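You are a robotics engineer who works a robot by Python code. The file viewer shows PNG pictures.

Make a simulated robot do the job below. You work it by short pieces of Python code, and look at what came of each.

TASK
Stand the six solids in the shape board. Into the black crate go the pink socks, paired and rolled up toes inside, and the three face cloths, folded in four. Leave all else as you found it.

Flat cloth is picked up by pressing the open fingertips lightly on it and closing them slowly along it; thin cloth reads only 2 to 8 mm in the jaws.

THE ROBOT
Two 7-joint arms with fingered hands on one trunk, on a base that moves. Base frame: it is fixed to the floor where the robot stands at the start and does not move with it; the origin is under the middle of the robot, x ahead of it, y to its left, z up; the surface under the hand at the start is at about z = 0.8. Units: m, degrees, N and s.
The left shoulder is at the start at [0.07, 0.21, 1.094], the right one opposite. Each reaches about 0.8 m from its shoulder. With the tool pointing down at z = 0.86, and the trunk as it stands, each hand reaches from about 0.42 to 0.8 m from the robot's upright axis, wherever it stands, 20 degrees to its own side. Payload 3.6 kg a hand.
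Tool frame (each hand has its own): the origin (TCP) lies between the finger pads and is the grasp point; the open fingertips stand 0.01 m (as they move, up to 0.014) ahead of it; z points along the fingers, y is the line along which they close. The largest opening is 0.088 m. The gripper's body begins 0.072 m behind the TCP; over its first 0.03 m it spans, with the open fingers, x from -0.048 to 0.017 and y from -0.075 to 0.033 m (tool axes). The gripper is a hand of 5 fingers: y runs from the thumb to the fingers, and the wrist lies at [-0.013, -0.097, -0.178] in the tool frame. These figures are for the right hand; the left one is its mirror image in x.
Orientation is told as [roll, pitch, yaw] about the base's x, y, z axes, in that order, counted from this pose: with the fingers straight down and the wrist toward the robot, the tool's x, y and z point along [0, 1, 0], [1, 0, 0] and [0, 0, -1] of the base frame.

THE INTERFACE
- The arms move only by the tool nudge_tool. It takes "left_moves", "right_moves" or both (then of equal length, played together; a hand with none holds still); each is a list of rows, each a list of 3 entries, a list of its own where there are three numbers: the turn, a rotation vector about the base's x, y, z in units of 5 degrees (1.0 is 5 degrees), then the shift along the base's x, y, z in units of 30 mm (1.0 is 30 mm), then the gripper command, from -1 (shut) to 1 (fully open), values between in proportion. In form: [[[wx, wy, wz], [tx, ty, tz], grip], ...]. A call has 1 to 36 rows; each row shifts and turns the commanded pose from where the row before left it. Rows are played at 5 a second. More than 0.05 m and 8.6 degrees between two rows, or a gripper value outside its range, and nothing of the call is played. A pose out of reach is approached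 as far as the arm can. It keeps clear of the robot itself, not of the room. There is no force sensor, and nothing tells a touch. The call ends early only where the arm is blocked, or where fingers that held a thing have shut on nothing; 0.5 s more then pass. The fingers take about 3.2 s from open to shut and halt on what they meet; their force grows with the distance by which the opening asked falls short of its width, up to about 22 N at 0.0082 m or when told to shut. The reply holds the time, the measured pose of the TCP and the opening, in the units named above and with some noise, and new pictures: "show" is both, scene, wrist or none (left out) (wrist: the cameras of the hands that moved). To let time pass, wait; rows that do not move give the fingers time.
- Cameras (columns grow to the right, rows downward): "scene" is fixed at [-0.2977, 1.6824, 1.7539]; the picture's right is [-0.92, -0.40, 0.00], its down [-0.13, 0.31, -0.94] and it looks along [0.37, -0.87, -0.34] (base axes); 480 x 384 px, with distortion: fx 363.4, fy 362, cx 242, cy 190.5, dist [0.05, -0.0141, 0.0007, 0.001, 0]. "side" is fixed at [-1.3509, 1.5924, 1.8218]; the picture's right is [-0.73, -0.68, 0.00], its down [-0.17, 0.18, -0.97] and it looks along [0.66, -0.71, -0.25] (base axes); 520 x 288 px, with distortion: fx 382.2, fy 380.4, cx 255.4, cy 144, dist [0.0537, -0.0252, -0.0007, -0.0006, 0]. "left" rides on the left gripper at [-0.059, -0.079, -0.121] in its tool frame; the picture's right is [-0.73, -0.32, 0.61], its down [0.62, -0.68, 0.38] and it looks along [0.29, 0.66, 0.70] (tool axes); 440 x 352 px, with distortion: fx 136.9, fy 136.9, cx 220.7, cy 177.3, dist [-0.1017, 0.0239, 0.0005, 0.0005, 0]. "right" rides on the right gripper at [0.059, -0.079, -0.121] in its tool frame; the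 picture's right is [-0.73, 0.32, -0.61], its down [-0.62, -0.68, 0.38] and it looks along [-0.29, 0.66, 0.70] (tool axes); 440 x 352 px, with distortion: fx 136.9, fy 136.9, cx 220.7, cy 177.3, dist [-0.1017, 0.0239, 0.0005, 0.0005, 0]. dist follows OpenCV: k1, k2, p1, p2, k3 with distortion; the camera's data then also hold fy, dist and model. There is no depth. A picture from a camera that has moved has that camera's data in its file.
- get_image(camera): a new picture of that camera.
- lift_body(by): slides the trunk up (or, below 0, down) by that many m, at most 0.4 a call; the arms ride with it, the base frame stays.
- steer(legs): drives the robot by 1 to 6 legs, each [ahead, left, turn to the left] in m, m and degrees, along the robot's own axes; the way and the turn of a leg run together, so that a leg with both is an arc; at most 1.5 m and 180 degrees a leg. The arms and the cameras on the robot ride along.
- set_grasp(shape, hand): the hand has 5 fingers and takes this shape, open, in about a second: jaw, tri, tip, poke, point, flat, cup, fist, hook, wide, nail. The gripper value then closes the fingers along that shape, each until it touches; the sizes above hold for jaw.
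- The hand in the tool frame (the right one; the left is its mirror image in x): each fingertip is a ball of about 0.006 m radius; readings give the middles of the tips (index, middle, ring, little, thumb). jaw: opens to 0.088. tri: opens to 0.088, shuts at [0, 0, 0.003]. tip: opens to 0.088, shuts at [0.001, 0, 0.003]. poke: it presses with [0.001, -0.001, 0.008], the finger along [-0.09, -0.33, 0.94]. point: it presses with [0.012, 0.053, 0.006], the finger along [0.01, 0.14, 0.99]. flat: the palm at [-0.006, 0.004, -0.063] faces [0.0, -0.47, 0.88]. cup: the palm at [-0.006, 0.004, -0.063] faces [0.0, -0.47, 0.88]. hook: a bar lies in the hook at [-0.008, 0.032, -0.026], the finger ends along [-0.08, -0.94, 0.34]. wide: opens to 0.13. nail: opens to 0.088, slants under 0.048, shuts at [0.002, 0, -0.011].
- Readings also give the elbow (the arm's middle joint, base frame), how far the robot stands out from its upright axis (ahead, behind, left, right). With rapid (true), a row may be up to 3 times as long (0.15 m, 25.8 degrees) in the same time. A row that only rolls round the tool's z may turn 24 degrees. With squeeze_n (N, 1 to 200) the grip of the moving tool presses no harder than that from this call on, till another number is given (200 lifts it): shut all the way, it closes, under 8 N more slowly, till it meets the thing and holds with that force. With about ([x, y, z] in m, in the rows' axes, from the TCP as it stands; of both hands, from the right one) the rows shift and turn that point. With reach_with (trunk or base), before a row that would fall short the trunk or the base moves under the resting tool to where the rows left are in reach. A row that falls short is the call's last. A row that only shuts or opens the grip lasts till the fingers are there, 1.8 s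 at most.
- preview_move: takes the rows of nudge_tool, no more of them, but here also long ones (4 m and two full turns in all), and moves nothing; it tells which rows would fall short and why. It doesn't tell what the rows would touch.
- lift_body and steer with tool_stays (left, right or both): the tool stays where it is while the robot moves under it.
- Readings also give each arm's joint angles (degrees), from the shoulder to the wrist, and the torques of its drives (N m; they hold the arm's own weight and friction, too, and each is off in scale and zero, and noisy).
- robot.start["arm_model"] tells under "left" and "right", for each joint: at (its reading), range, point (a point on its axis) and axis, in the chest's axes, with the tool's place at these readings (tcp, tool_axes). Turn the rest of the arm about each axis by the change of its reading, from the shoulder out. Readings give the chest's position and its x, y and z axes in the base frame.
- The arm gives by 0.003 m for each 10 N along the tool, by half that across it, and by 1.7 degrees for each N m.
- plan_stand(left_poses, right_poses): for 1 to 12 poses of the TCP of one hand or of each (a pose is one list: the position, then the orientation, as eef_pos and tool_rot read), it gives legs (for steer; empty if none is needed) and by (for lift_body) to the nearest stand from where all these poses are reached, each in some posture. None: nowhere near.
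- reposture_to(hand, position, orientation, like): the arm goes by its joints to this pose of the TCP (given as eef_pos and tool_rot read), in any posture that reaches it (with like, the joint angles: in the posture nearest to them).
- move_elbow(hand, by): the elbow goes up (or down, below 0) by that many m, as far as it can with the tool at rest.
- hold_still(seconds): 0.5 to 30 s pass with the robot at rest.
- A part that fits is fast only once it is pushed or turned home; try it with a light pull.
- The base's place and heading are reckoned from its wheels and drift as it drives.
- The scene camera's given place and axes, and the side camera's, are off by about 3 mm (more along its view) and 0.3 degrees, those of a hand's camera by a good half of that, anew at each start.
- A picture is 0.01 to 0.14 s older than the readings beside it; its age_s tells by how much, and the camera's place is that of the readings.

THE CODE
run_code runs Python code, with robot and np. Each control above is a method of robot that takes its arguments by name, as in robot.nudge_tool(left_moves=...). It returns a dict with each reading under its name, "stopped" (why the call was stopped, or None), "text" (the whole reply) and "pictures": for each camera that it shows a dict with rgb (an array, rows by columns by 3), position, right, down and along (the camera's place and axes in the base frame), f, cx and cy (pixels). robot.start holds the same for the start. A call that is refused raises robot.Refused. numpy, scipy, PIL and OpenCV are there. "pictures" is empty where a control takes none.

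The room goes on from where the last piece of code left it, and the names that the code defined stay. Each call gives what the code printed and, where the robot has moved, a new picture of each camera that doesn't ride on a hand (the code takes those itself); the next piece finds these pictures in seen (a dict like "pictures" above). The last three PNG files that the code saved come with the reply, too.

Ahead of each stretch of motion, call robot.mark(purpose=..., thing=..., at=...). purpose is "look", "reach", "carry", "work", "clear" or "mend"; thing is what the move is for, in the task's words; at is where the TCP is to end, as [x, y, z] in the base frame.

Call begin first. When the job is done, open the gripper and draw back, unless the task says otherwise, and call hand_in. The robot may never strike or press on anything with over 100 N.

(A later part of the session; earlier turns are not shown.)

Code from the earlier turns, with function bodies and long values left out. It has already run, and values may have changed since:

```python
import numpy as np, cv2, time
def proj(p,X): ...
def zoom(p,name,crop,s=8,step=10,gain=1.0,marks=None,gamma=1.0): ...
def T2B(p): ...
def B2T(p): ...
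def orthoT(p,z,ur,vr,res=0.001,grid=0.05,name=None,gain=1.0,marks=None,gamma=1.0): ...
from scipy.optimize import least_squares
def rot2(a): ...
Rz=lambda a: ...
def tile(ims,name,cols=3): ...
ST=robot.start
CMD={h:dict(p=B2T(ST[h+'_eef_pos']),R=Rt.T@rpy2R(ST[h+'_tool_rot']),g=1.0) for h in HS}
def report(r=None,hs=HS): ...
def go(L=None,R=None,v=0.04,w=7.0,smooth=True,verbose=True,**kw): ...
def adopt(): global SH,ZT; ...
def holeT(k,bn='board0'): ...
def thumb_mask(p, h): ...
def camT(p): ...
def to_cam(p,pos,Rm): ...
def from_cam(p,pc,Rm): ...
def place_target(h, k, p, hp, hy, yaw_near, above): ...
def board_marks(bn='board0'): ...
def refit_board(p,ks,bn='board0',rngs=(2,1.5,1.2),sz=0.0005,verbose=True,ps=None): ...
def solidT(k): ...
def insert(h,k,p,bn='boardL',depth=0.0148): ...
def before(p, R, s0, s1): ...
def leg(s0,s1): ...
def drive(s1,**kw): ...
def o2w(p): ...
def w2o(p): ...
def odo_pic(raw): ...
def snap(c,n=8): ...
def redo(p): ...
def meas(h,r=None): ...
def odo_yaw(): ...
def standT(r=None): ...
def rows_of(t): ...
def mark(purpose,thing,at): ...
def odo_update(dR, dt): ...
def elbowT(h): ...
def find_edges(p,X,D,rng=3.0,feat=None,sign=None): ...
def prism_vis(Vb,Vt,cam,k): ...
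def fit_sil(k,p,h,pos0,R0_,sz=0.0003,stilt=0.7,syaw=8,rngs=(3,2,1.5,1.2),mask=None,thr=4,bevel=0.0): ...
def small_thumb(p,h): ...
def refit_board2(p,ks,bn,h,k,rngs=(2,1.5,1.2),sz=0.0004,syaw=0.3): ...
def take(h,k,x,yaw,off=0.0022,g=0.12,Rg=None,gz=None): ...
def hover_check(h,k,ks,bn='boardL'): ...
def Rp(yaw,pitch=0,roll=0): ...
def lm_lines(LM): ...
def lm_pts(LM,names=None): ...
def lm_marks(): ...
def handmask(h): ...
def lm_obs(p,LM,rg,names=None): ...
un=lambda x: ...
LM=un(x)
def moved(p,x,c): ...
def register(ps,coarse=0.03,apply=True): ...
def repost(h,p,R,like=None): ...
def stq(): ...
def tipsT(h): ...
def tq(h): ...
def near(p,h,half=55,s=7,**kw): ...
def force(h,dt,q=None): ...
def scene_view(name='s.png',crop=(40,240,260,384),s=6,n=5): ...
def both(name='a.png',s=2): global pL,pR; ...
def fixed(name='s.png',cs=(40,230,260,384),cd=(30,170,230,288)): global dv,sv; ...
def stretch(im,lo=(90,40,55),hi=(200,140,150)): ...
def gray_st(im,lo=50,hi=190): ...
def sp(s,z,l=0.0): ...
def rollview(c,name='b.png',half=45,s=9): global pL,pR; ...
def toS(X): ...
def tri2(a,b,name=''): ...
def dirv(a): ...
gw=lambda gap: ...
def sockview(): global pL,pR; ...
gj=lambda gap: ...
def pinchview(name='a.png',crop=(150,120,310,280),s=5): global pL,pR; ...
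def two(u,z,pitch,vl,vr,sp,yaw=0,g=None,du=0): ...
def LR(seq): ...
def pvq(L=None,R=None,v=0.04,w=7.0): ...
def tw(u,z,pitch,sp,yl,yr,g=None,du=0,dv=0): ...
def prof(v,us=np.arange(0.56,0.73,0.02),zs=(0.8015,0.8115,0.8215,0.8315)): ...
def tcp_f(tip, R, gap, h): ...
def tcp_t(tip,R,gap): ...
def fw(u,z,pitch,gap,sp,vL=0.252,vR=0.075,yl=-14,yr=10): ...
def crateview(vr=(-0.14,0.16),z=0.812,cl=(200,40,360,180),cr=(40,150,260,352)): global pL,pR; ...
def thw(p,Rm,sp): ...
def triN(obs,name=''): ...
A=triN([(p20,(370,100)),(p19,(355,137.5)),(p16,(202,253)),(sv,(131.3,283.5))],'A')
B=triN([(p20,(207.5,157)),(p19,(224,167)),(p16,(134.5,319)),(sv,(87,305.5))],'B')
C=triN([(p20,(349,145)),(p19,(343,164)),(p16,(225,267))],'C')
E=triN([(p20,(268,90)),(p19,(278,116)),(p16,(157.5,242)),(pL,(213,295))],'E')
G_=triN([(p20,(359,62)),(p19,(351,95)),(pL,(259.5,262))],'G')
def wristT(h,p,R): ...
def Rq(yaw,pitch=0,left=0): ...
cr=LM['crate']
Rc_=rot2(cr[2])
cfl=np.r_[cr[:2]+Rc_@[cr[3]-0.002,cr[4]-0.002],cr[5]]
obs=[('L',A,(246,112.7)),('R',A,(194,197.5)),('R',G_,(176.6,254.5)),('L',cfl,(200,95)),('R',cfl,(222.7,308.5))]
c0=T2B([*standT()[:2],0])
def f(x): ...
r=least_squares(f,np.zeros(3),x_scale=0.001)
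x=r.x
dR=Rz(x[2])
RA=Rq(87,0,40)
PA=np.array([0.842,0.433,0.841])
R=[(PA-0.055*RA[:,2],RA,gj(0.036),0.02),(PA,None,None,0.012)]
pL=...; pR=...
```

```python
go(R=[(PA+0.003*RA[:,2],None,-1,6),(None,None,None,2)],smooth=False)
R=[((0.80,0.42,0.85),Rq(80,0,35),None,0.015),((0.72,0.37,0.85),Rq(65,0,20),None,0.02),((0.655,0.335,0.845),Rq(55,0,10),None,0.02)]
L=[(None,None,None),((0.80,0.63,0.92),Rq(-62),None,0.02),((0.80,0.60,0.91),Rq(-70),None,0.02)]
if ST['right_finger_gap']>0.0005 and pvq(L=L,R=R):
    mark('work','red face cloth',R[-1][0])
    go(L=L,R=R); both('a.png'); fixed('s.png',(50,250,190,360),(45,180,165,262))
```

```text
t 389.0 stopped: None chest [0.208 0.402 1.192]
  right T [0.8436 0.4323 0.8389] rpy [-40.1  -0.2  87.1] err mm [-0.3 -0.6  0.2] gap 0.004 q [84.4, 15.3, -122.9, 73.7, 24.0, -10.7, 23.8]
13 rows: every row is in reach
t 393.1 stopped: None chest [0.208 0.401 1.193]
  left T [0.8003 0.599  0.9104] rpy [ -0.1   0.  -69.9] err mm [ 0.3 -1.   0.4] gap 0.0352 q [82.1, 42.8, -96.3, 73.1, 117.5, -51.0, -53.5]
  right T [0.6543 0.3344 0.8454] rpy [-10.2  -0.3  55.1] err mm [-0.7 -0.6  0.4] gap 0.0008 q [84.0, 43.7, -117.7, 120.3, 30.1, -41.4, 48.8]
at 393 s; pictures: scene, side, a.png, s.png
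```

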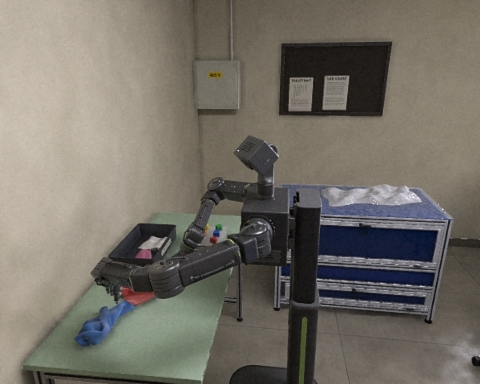

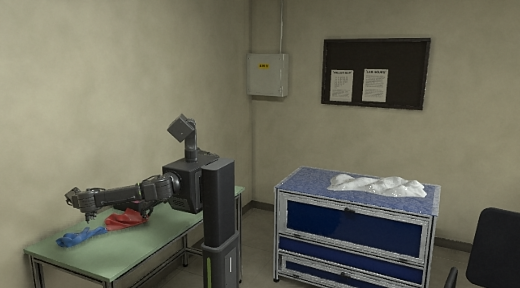

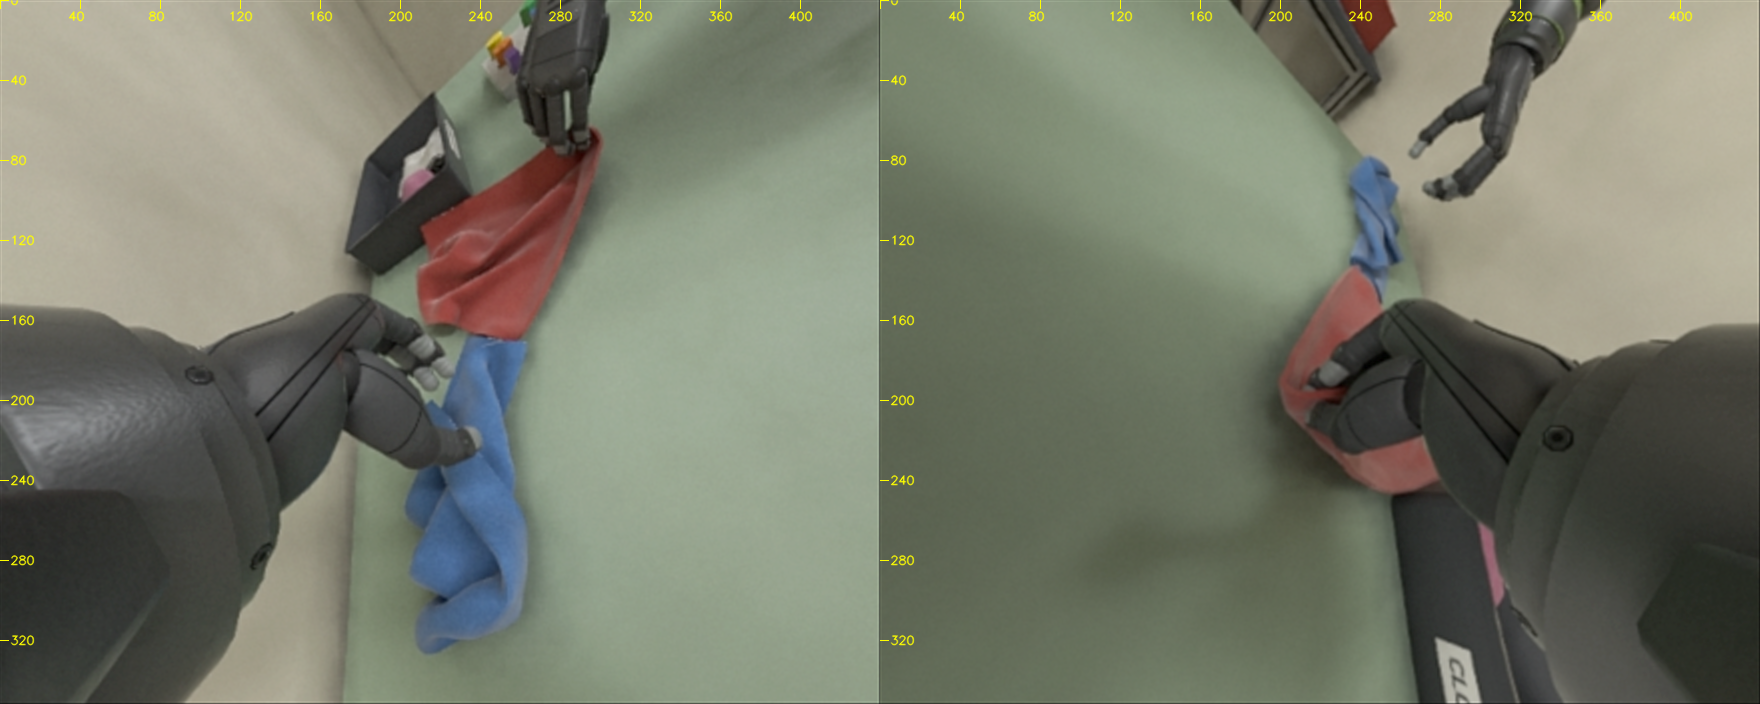

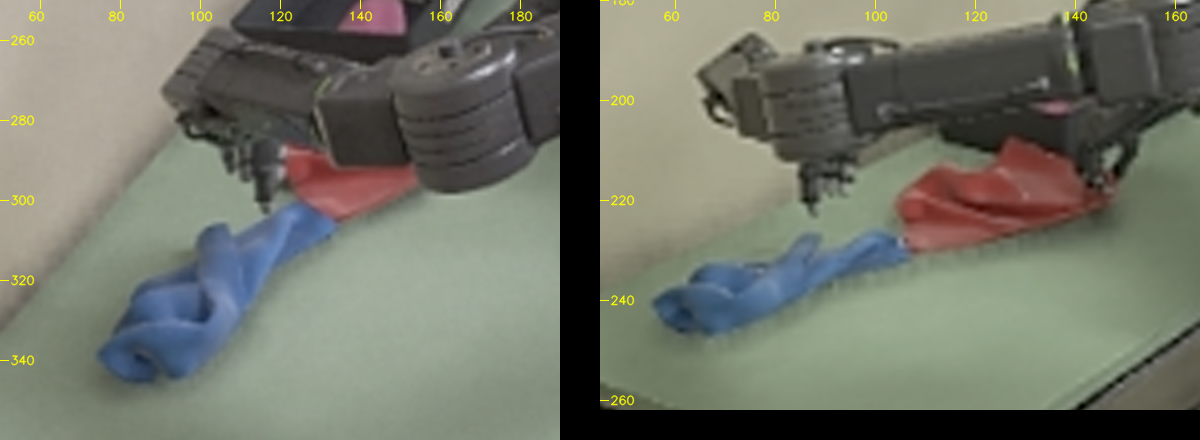

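```python
pL=snap('left',12); pR=snap('right',12); sv=snap('scene',12); dv=snap('side',12)
tile([zoom(pL,None,(195,110,295,210),9,10,gamma=0.85,gain=1.3),zoom(pR,None,(210,100,280,170),12,10,gamma=0.85,gain=1.3)],'a.png',2)
tile([zoom(sv,None,(100,280,160,325),15,10,gamma=0.85,gain=1.2),zoom(dv,None,(80,200,140,245),15,10,gamma=0.85,gain=1.2)],'b.png',2)
orthoT(pL,0.812,(0.60,1.04),(0.24,0.80),0.0005,0.02,name='c.png',gamma=0.8,gain=1.2);
```

```text
at 393 s; pictures: a.png, b.png, c.png
```

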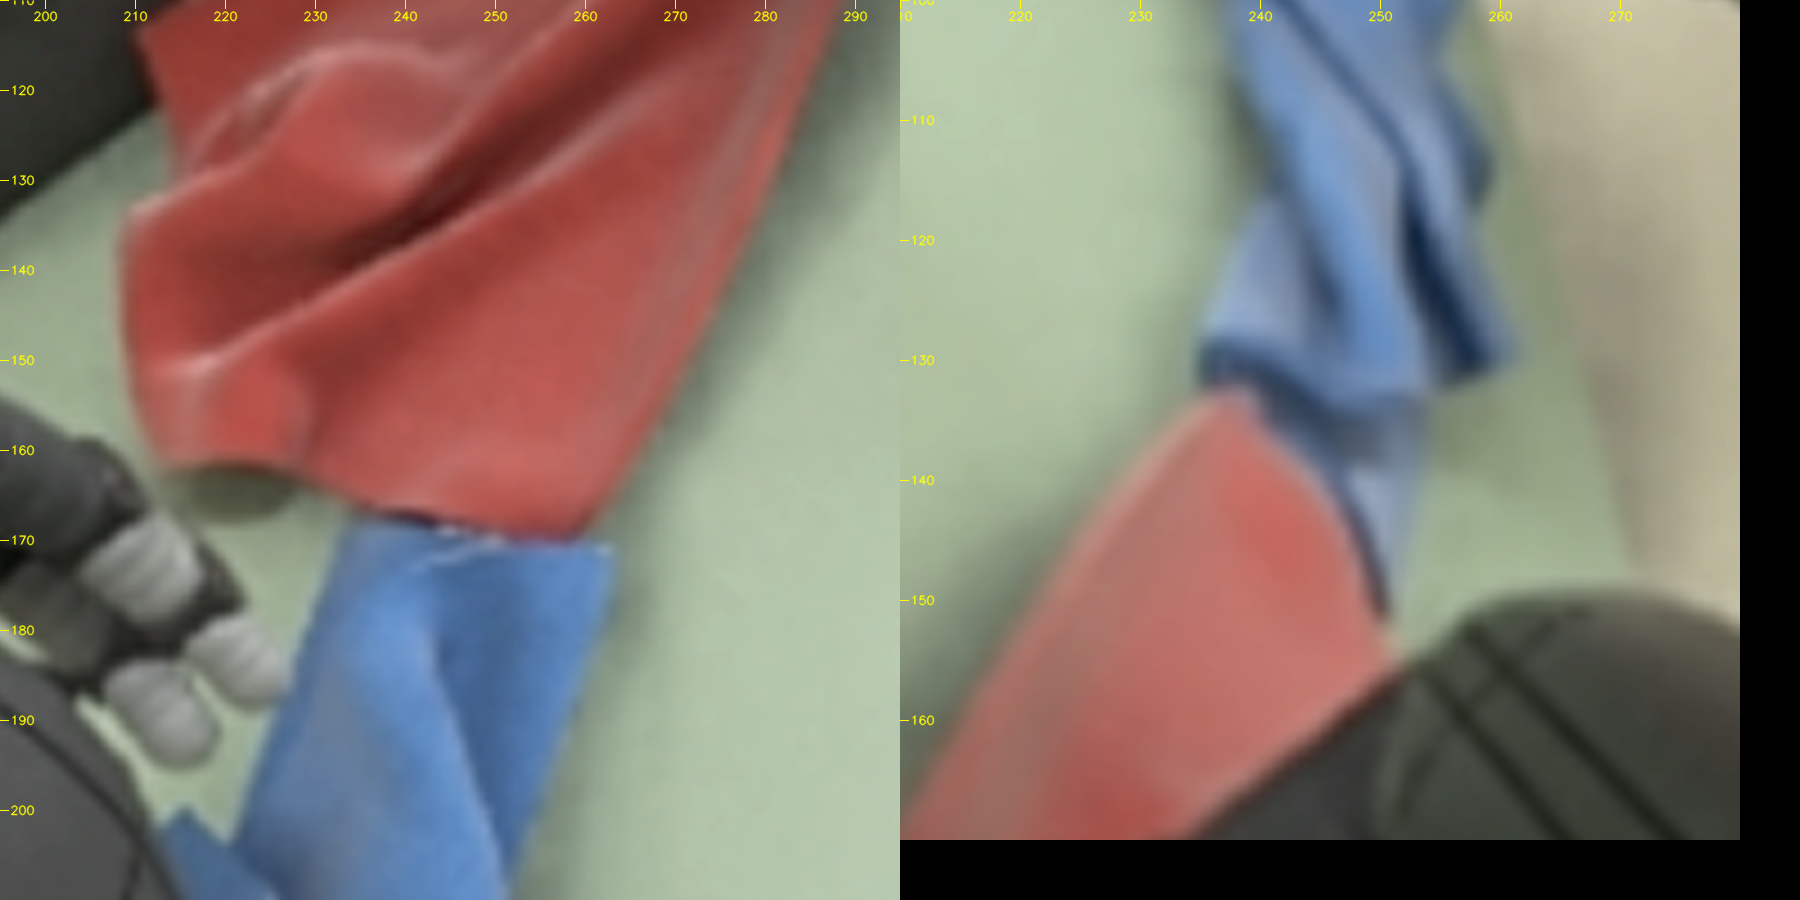

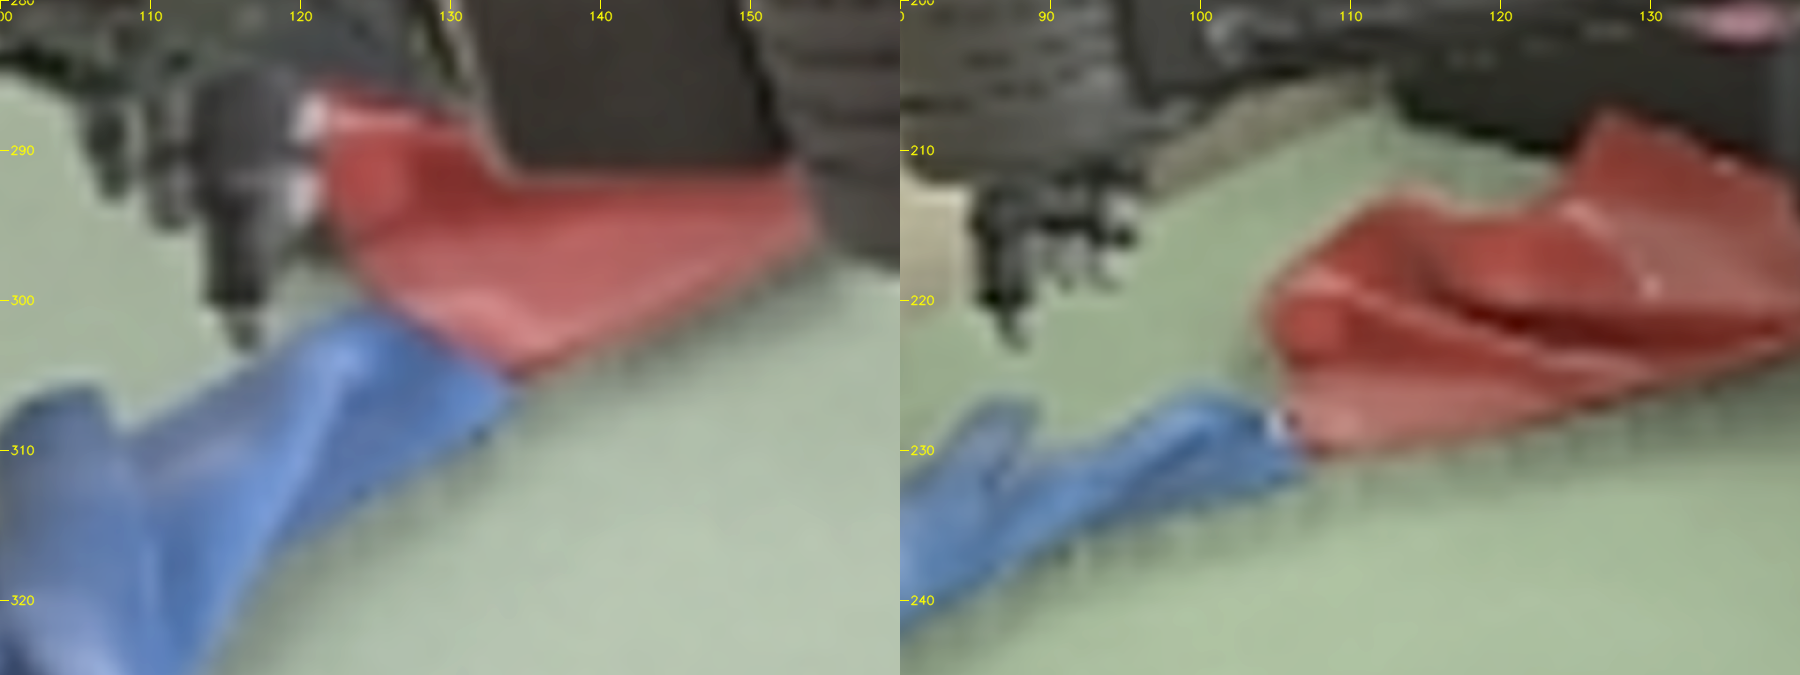

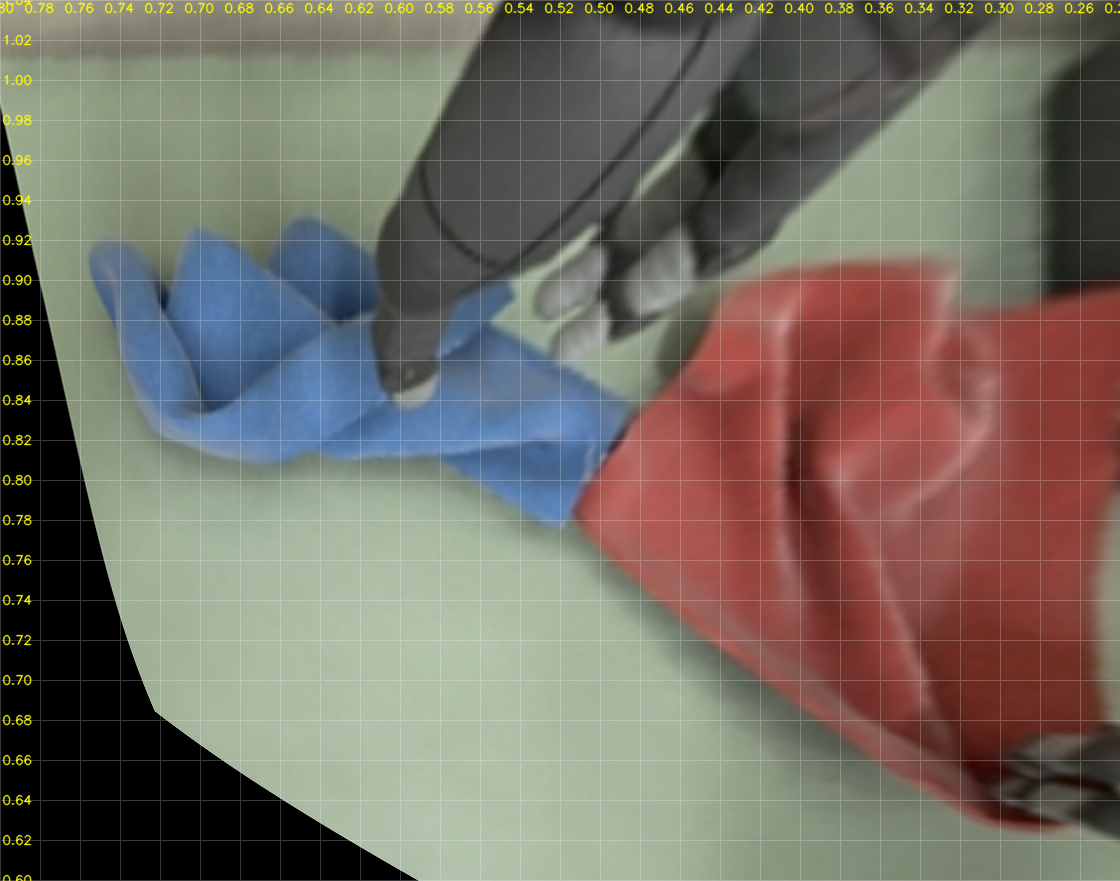

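```python
RL=Rq(-80); Pp=tcp_f((0.826,0.555,0.8135),RL,0.034,'left'); print(Pp)
L=[(Pp+[0,0,0.035],RL,None,0.02),(Pp+[0,0,0.008],None,None,0.012)]
if pvq(L=L):
    mark('mend','blue face cloth',Pp)
    go(L=L,verbose=False); q0=tq('left')
    go(L=[(Pp,None,None,2)],smooth=False); print(force('left',tq('left')-q0),tipsT('left'))
    pL=snap('left',6); pR=snap('right',6)
    tile([zoom(pL,None,(170,110,320,260),6,20,gamma=0.85,gain=1.3),zoom(pR,None,(200,80,290,170),10,10,gamma=0.85,gain=1.3)],'a.png',2)
```

```text
[0.8199 0.5778 0.817 ]
7 rows: every row is in reach
t 396.3 stopped: None chest [0.207 0.401 1.193]
  left T [0.8204 0.577  0.8204] rpy [  0.3   0.  -79.9] err mm [ 0.4 -0.8  3.4] gap 0.0332 q [71.0, 27.3, -92.0, 46.5, 123.5, -56.6, -78.4]
[ 1.6 -0.   4.5] [[0.8186 0.5546 0.8169]
 [0.8327 0.5565 0.8177]
 [0.8474 0.5587 0.8188]
 [0.8601 0.5584 0.8305]
 [0.8166 0.5994 0.818 ]]
at 396 s; pictures: scene, side, a.png
```

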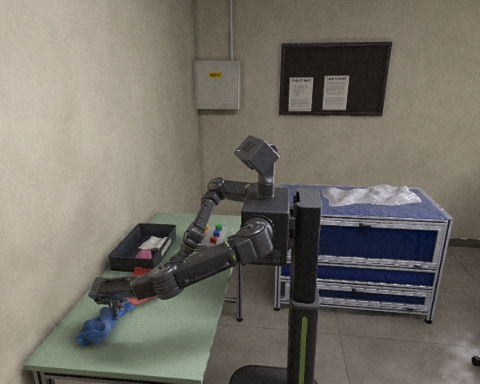

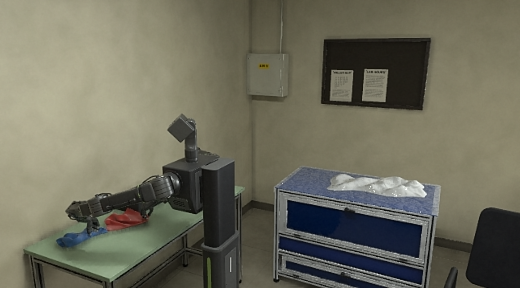

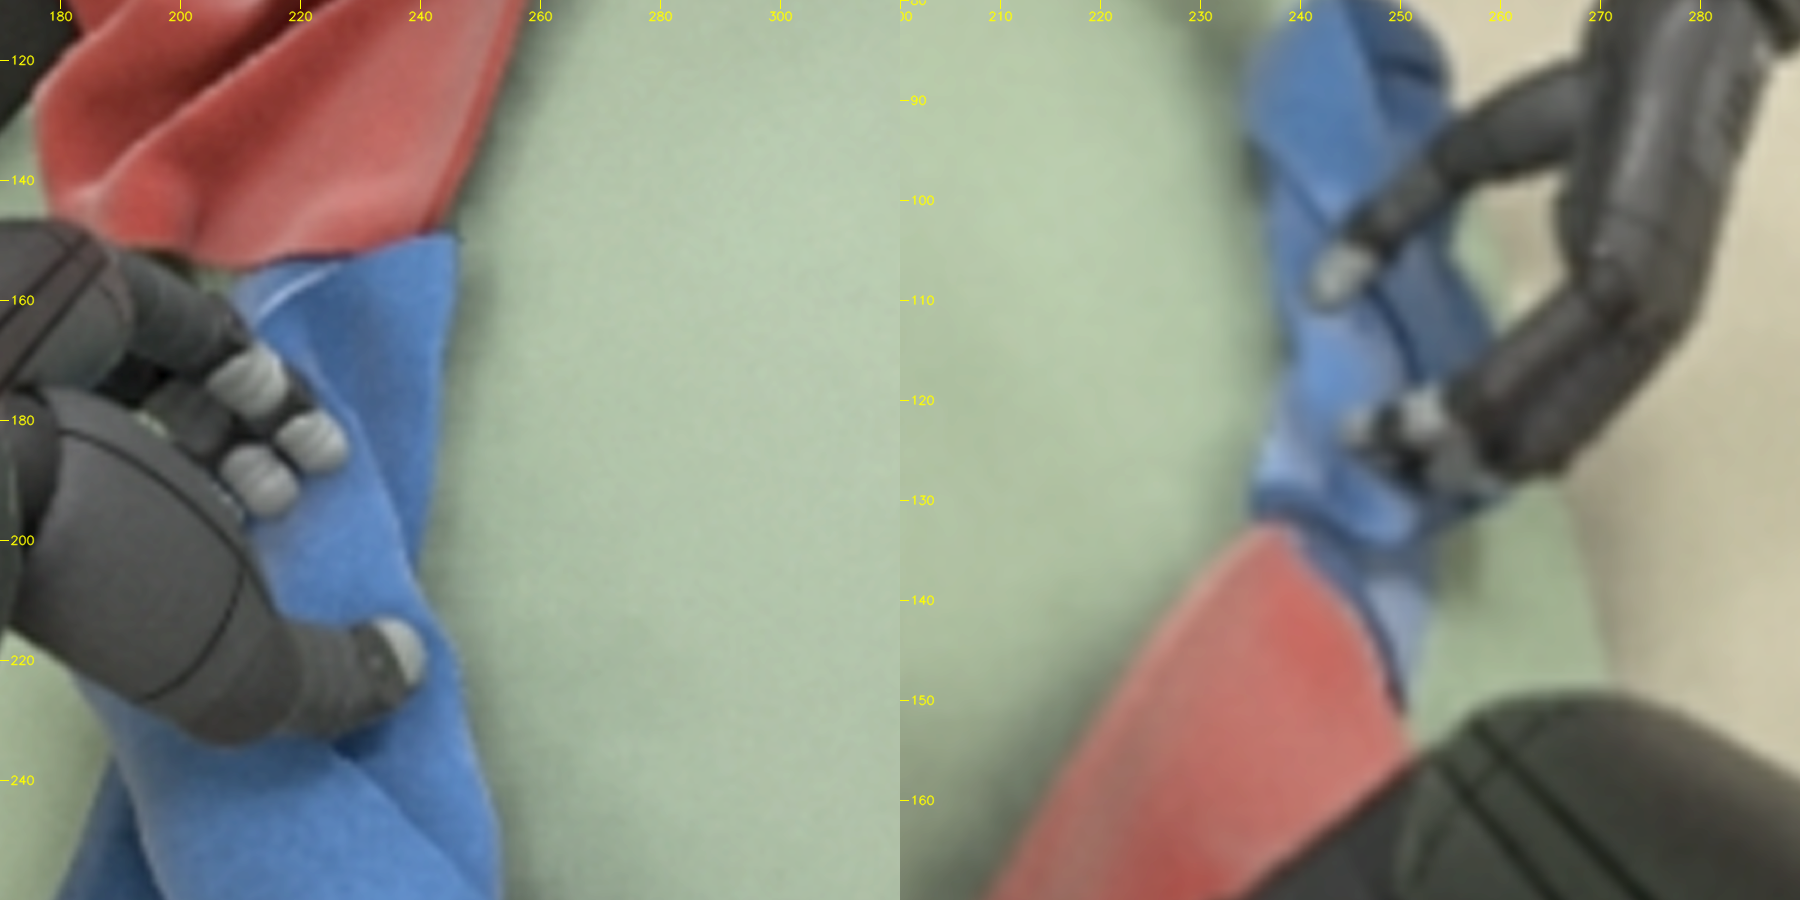

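```python
qL,qR=tq('left'),tq('right')
mark('mend','red face cloth',(0.63,0.30,0.845))
go(R=[((0.640,0.315,0.845),None,None,0.005)],smooth=False)
print(force('left',tq('left')-qL),force('right',tq('right')-qR))
def junc():
    global pL,pR
    pL=snap('left',6); pR=snap('right',6)
    tile([zoom(pL,None,(170,70,320,220),6,20,gamma=0.85,gain=1.3),zoom(pR,None,(180,80,300,230),6,10,gamma=0.85,gain=1.3)],'a.png',2)
junc()
```

```text
t 398.0 stopped: None chest [0.207 0.401 1.193]
  right T [0.6397 0.3147 0.8451] rpy [-10.2  -0.4  55.1] err mm [-0.3 -0.3  0.1] gap 0.0004 q [83.5, 48.3, -118.4, 123.8, 27.9, -41.1, 48.0]
[-2.8 -1.  -0.5] [ 3.4  3.7 -2.4]
at 399 s; pictures: scene, side, a.png
```

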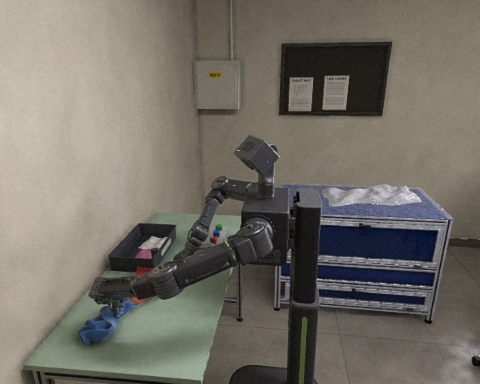

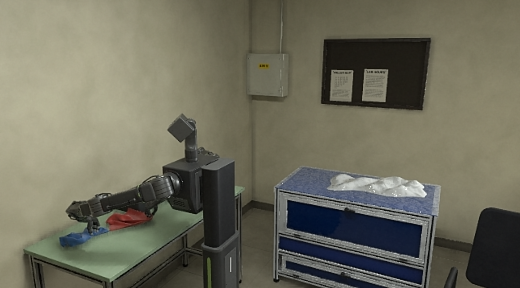

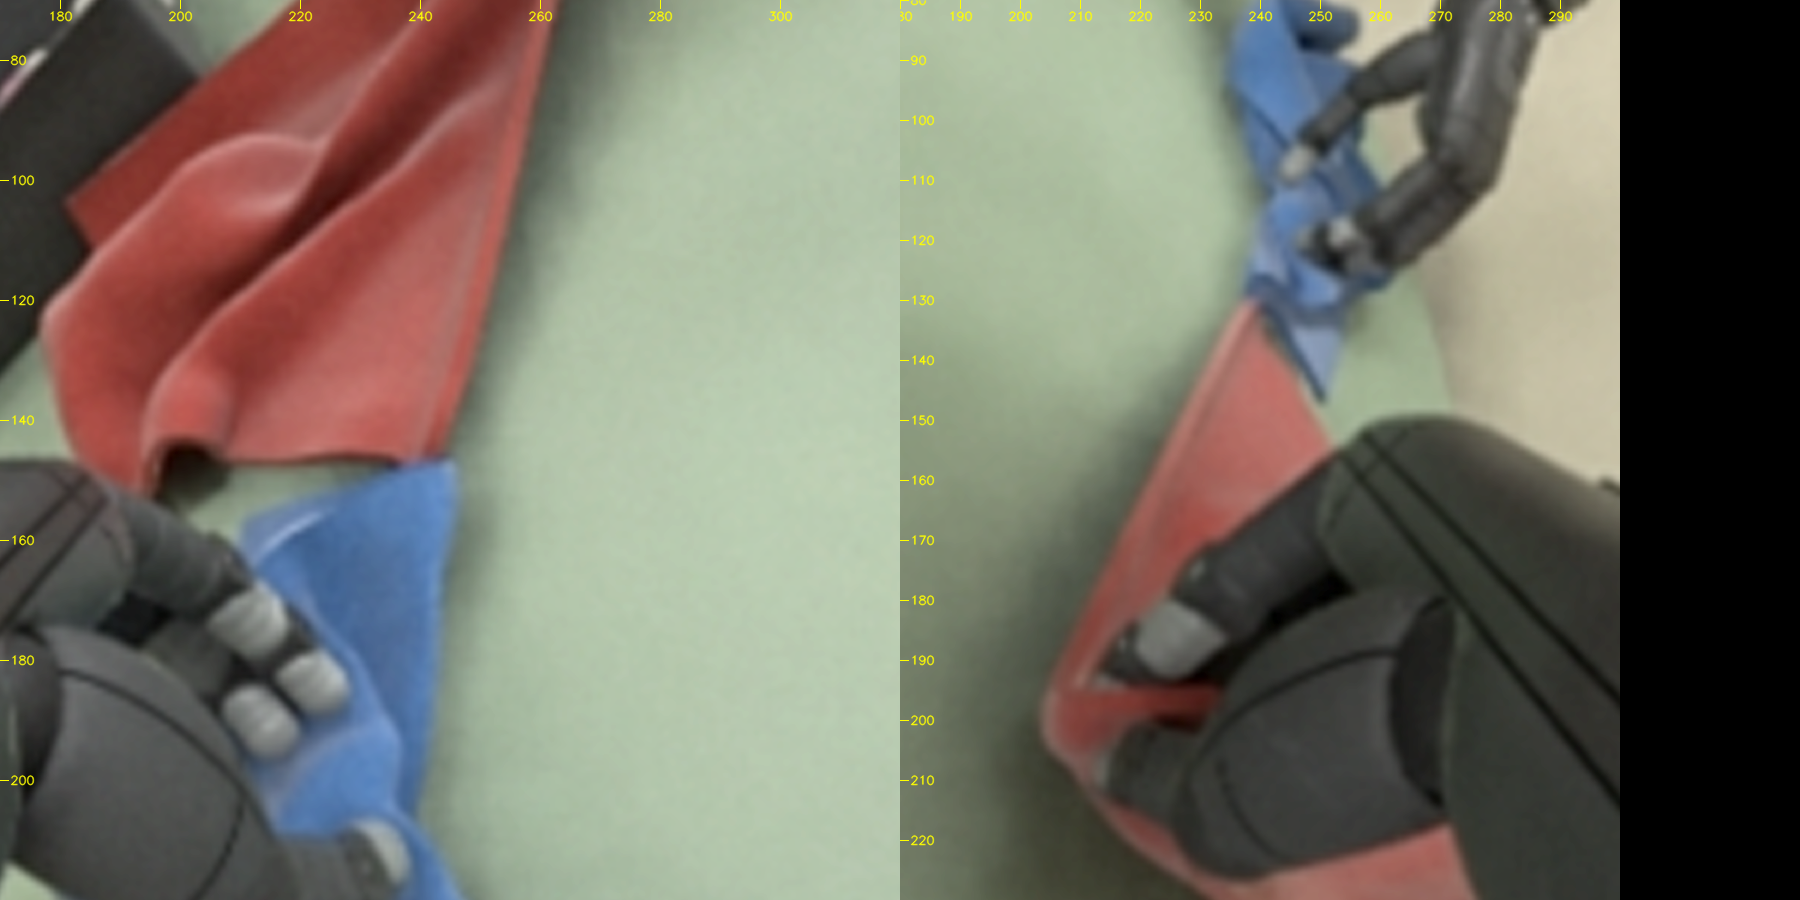

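```python
pL=snap('left',20); pR=snap('right',20); sv=snap('scene',12); dv=snap('side',12)
tile([zoom(pL,None,(220,128,260,168),22,5,gamma=0.9,gain=1.3),zoom(pR,None,(226,115,262,151),24,5,gamma=0.9,gain=1.3)],'a.png',2)
tile([zoom(sv,None,(110,280,160,320),18,10,gamma=0.85,gain=1.2),zoom(dv,None,(85,205,135,245),18,10,gamma=0.85,gain=1.2)],'b.png',2)
J=tri2((238.5,130.5),(240.5,146.5),'junction')
```

```text
junction T [0.7812 0.5038 0.8077] s,l,z [ 0.2913 -0.1546  0.8077] [array([0.4, 0.1]), array([0.7, 0.1])]
at 399 s; pictures: a.png, b.png
```

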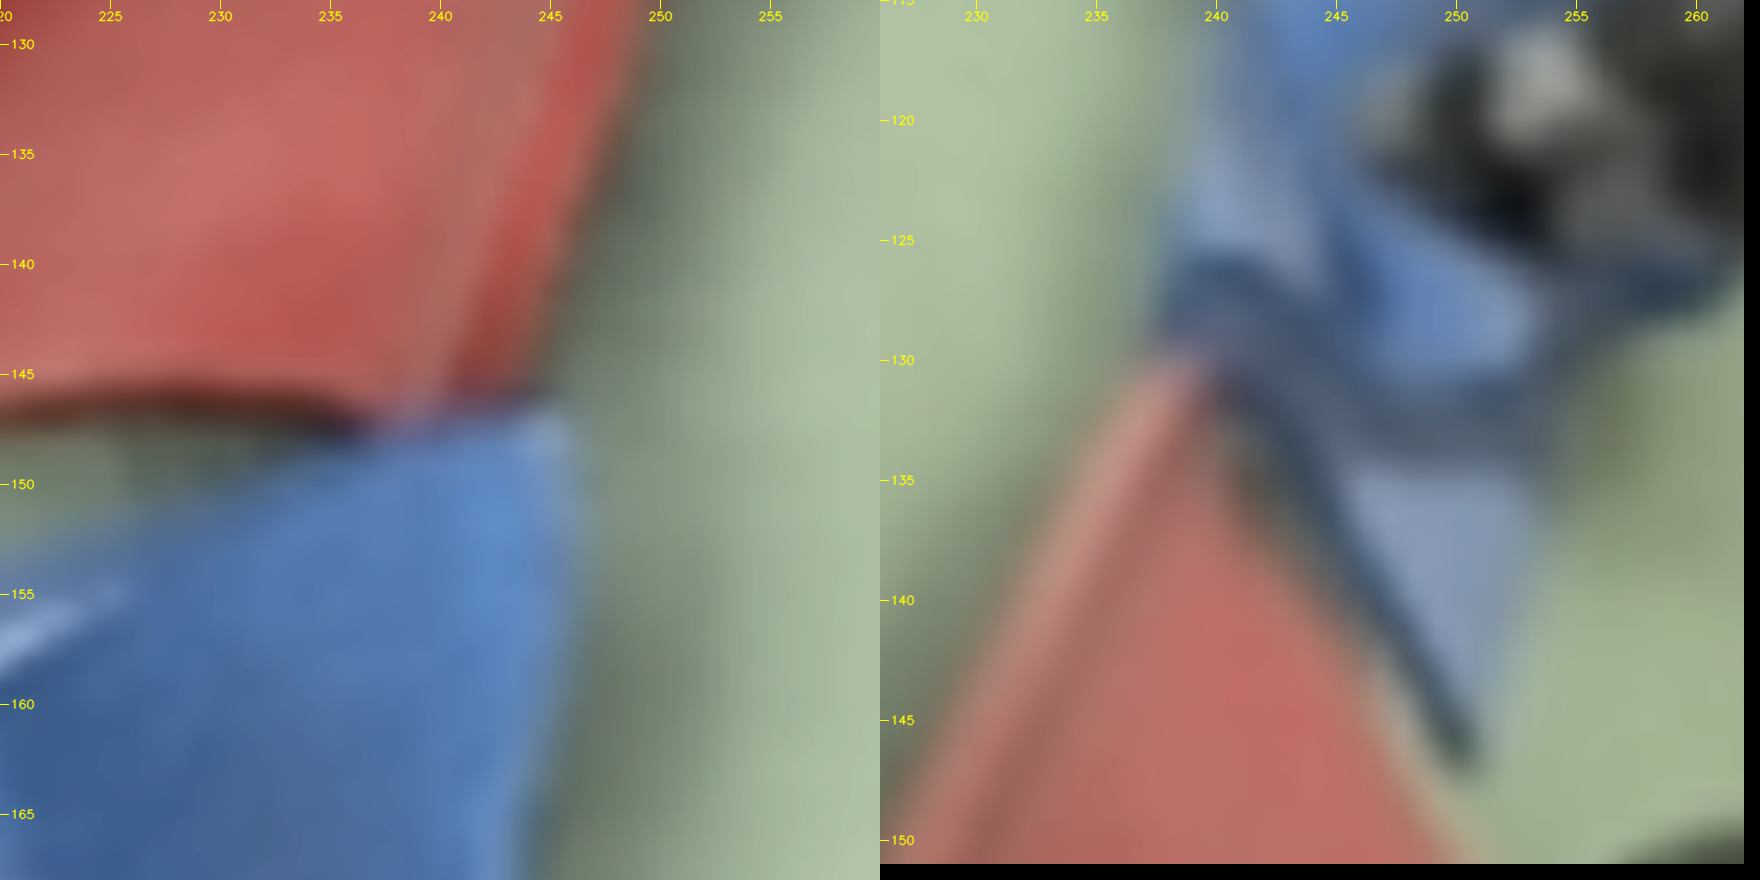

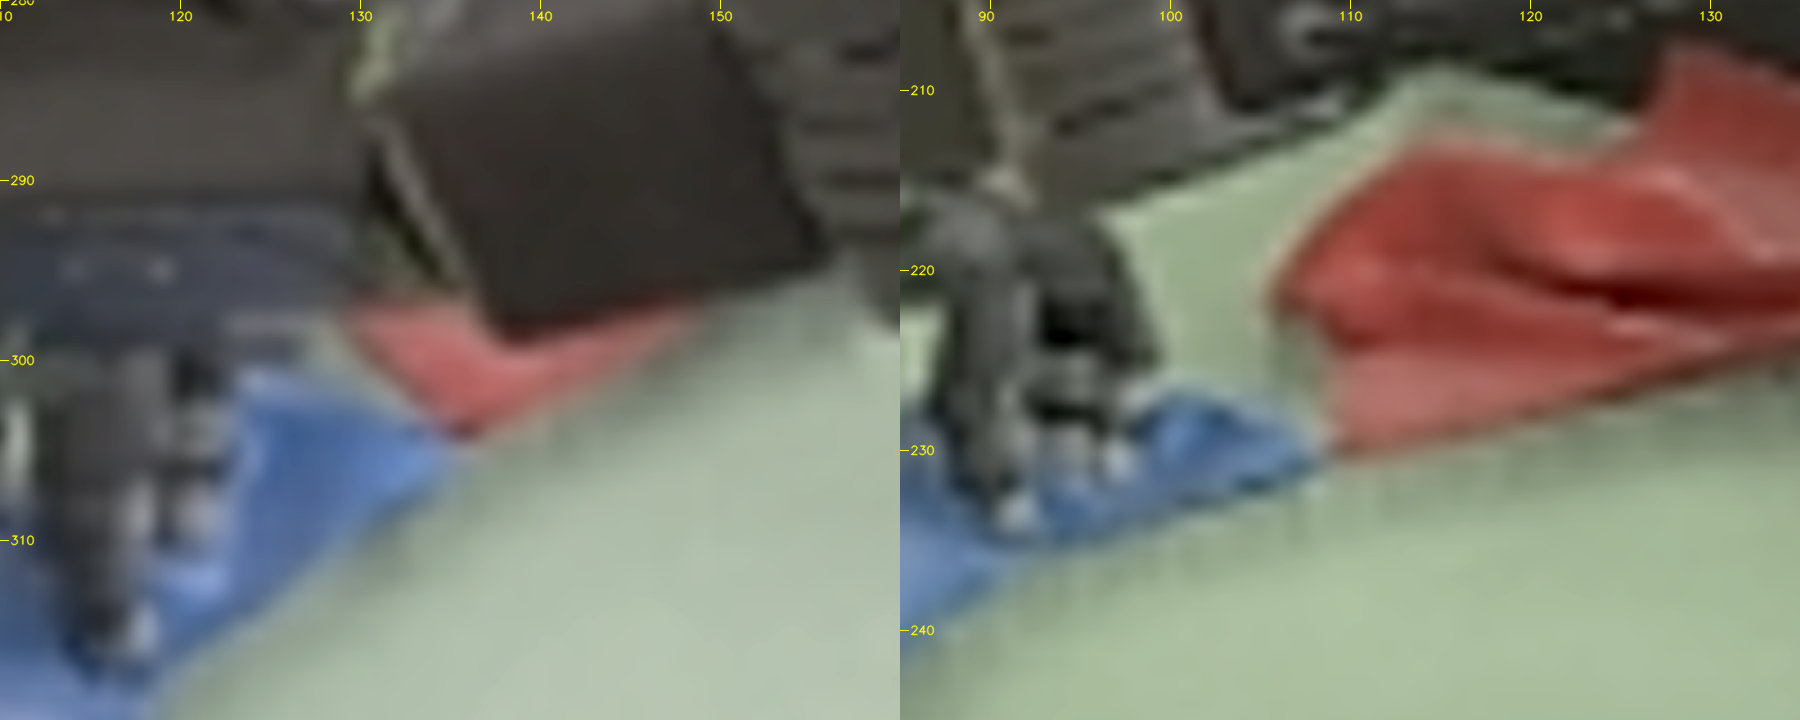

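```python
go(R=[((0.648,0.326,0.845),None,None,2)],smooth=False,verbose=False)
go(L=[((0.820,0.577,0.8165),None,-1,8),(None,None,None,2)],smooth=False)
print(tipsT('left'))
go(L=[((0.820,0.579,0.835),None,None,0.008)],smooth=False)
qL,qR=tq('left'),tq('right'); junc()
```

```text
t 403.5 stopped: None chest [0.207 0.4   1.193]
  left T [0.8202 0.5751 0.8199] rpy [  0.1  -0.3 -80. ] err mm [ 0.2 -1.9  3.4] gap 0.0092 q [70.8, 27.0, -91.7, 45.9, 123.7, -56.9, -78.8]
[[0.8172 0.5626 0.8175]
 [0.8312 0.5652 0.8179]
 [0.8439 0.5716 0.8201]
 [0.8569 0.5739 0.8295]
 [0.8191 0.5754 0.821 ]]
t 404.5 stopped: None chest [0.208 0.401 1.193]
  left T [0.8194 0.578  0.8348] rpy [  0.2   0.  -80. ] err mm [-0.6 -1.  -0.2] gap 0.0088 q [72.4, 29.1, -91.8, 49.9, 122.5, -57.0, -76.0]
at 405 s; pictures: scene, side, a.png
```

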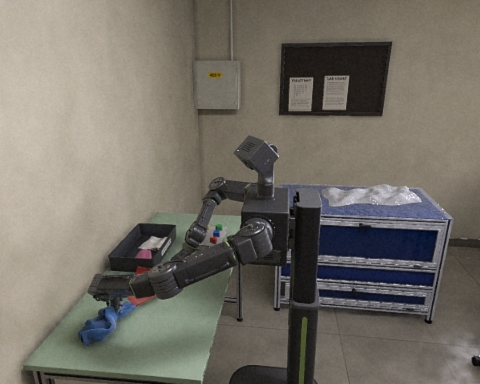

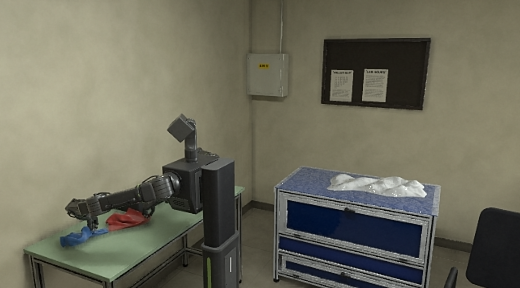

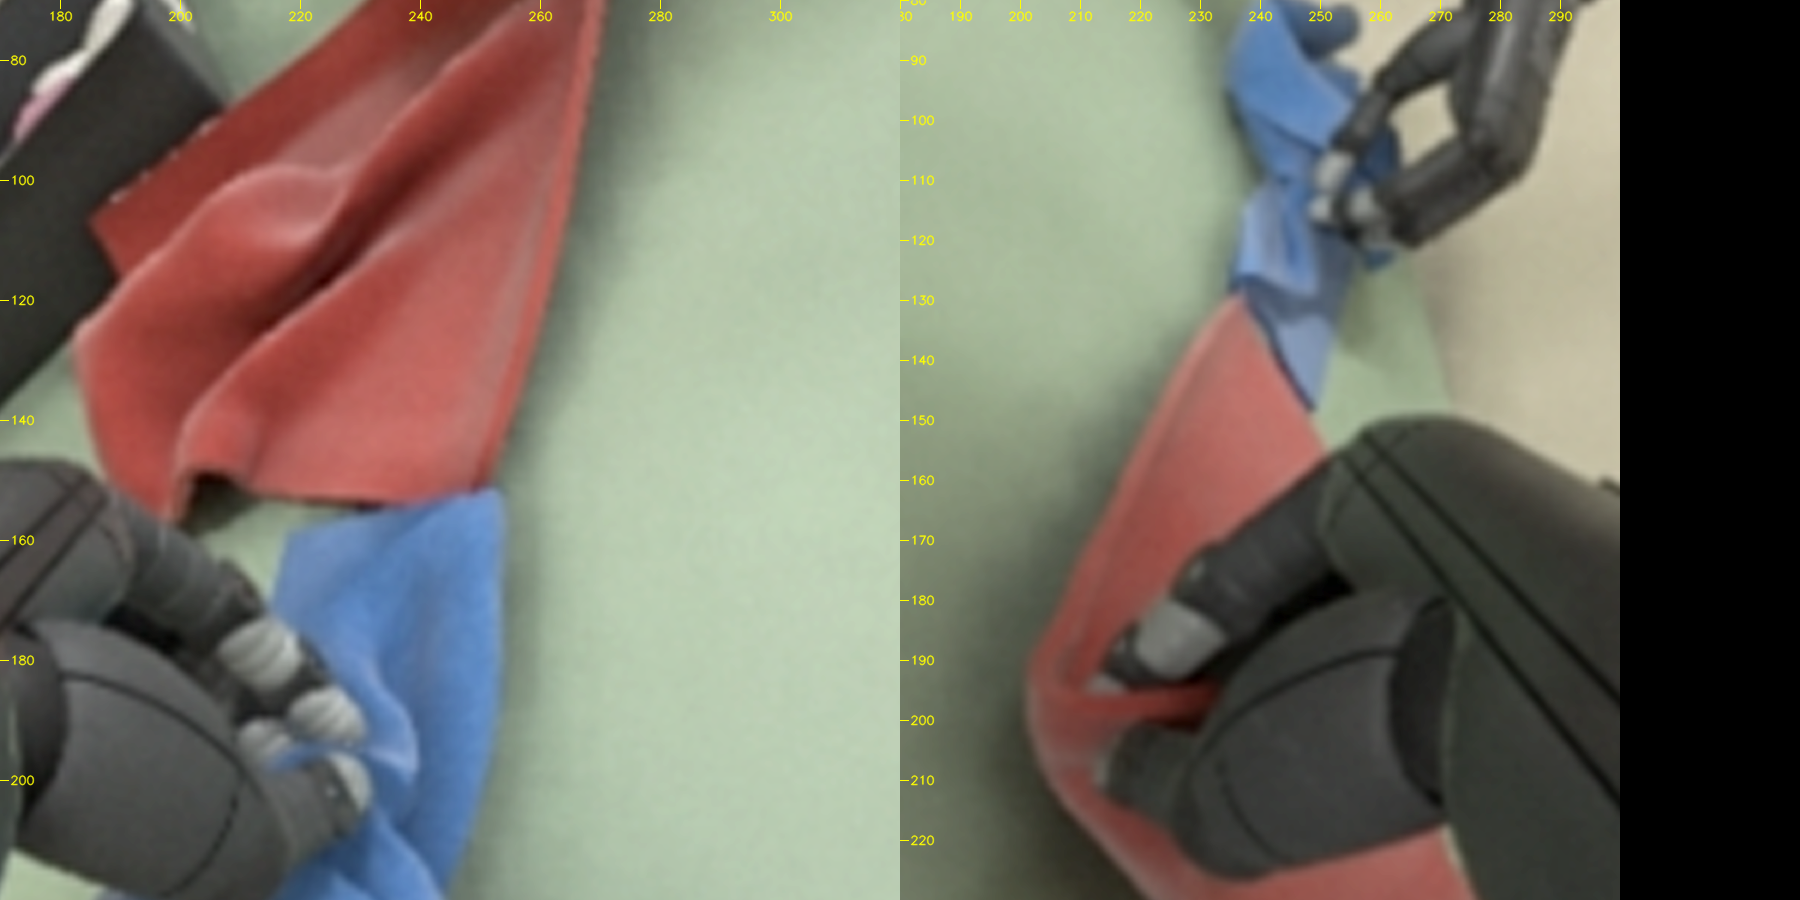

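```python
d=np.array([-0.564,-0.826,0]); ims=[]
for i in range(3):
    go(R=[(CMD['right']['p']+0.012*d,None,None,2)],smooth=False,verbose=False)
    fL,fR=force('left',tq('left')-qL),force('right',tq('right')-qR); print(i,fL,fR,ST['left_finger_gap'],ST['right_finger_gap'])
    p=snap('left',3); ims.append(zoom(p,None,(170,70,320,220),4,20,gamma=0.85,gain=1.3))
    if np.linalg.norm(fR[:2])>12: break
tile(ims,'b.png',3); junc()
```

```text
0 [-0.6  0.2  0.7] [ 1.7  1.7 -2.4] 0.0088 0.0004
1 [-0.7  0.2  1.1] [ 1.4  1.3 -0.9] 0.0088 0.0004
2 [-1.  -0.7  0.7] [ 1.5  0.8 -0.2] 0.0088 0.0004
at 408 s; pictures: scene, side, b.png, a.png
```

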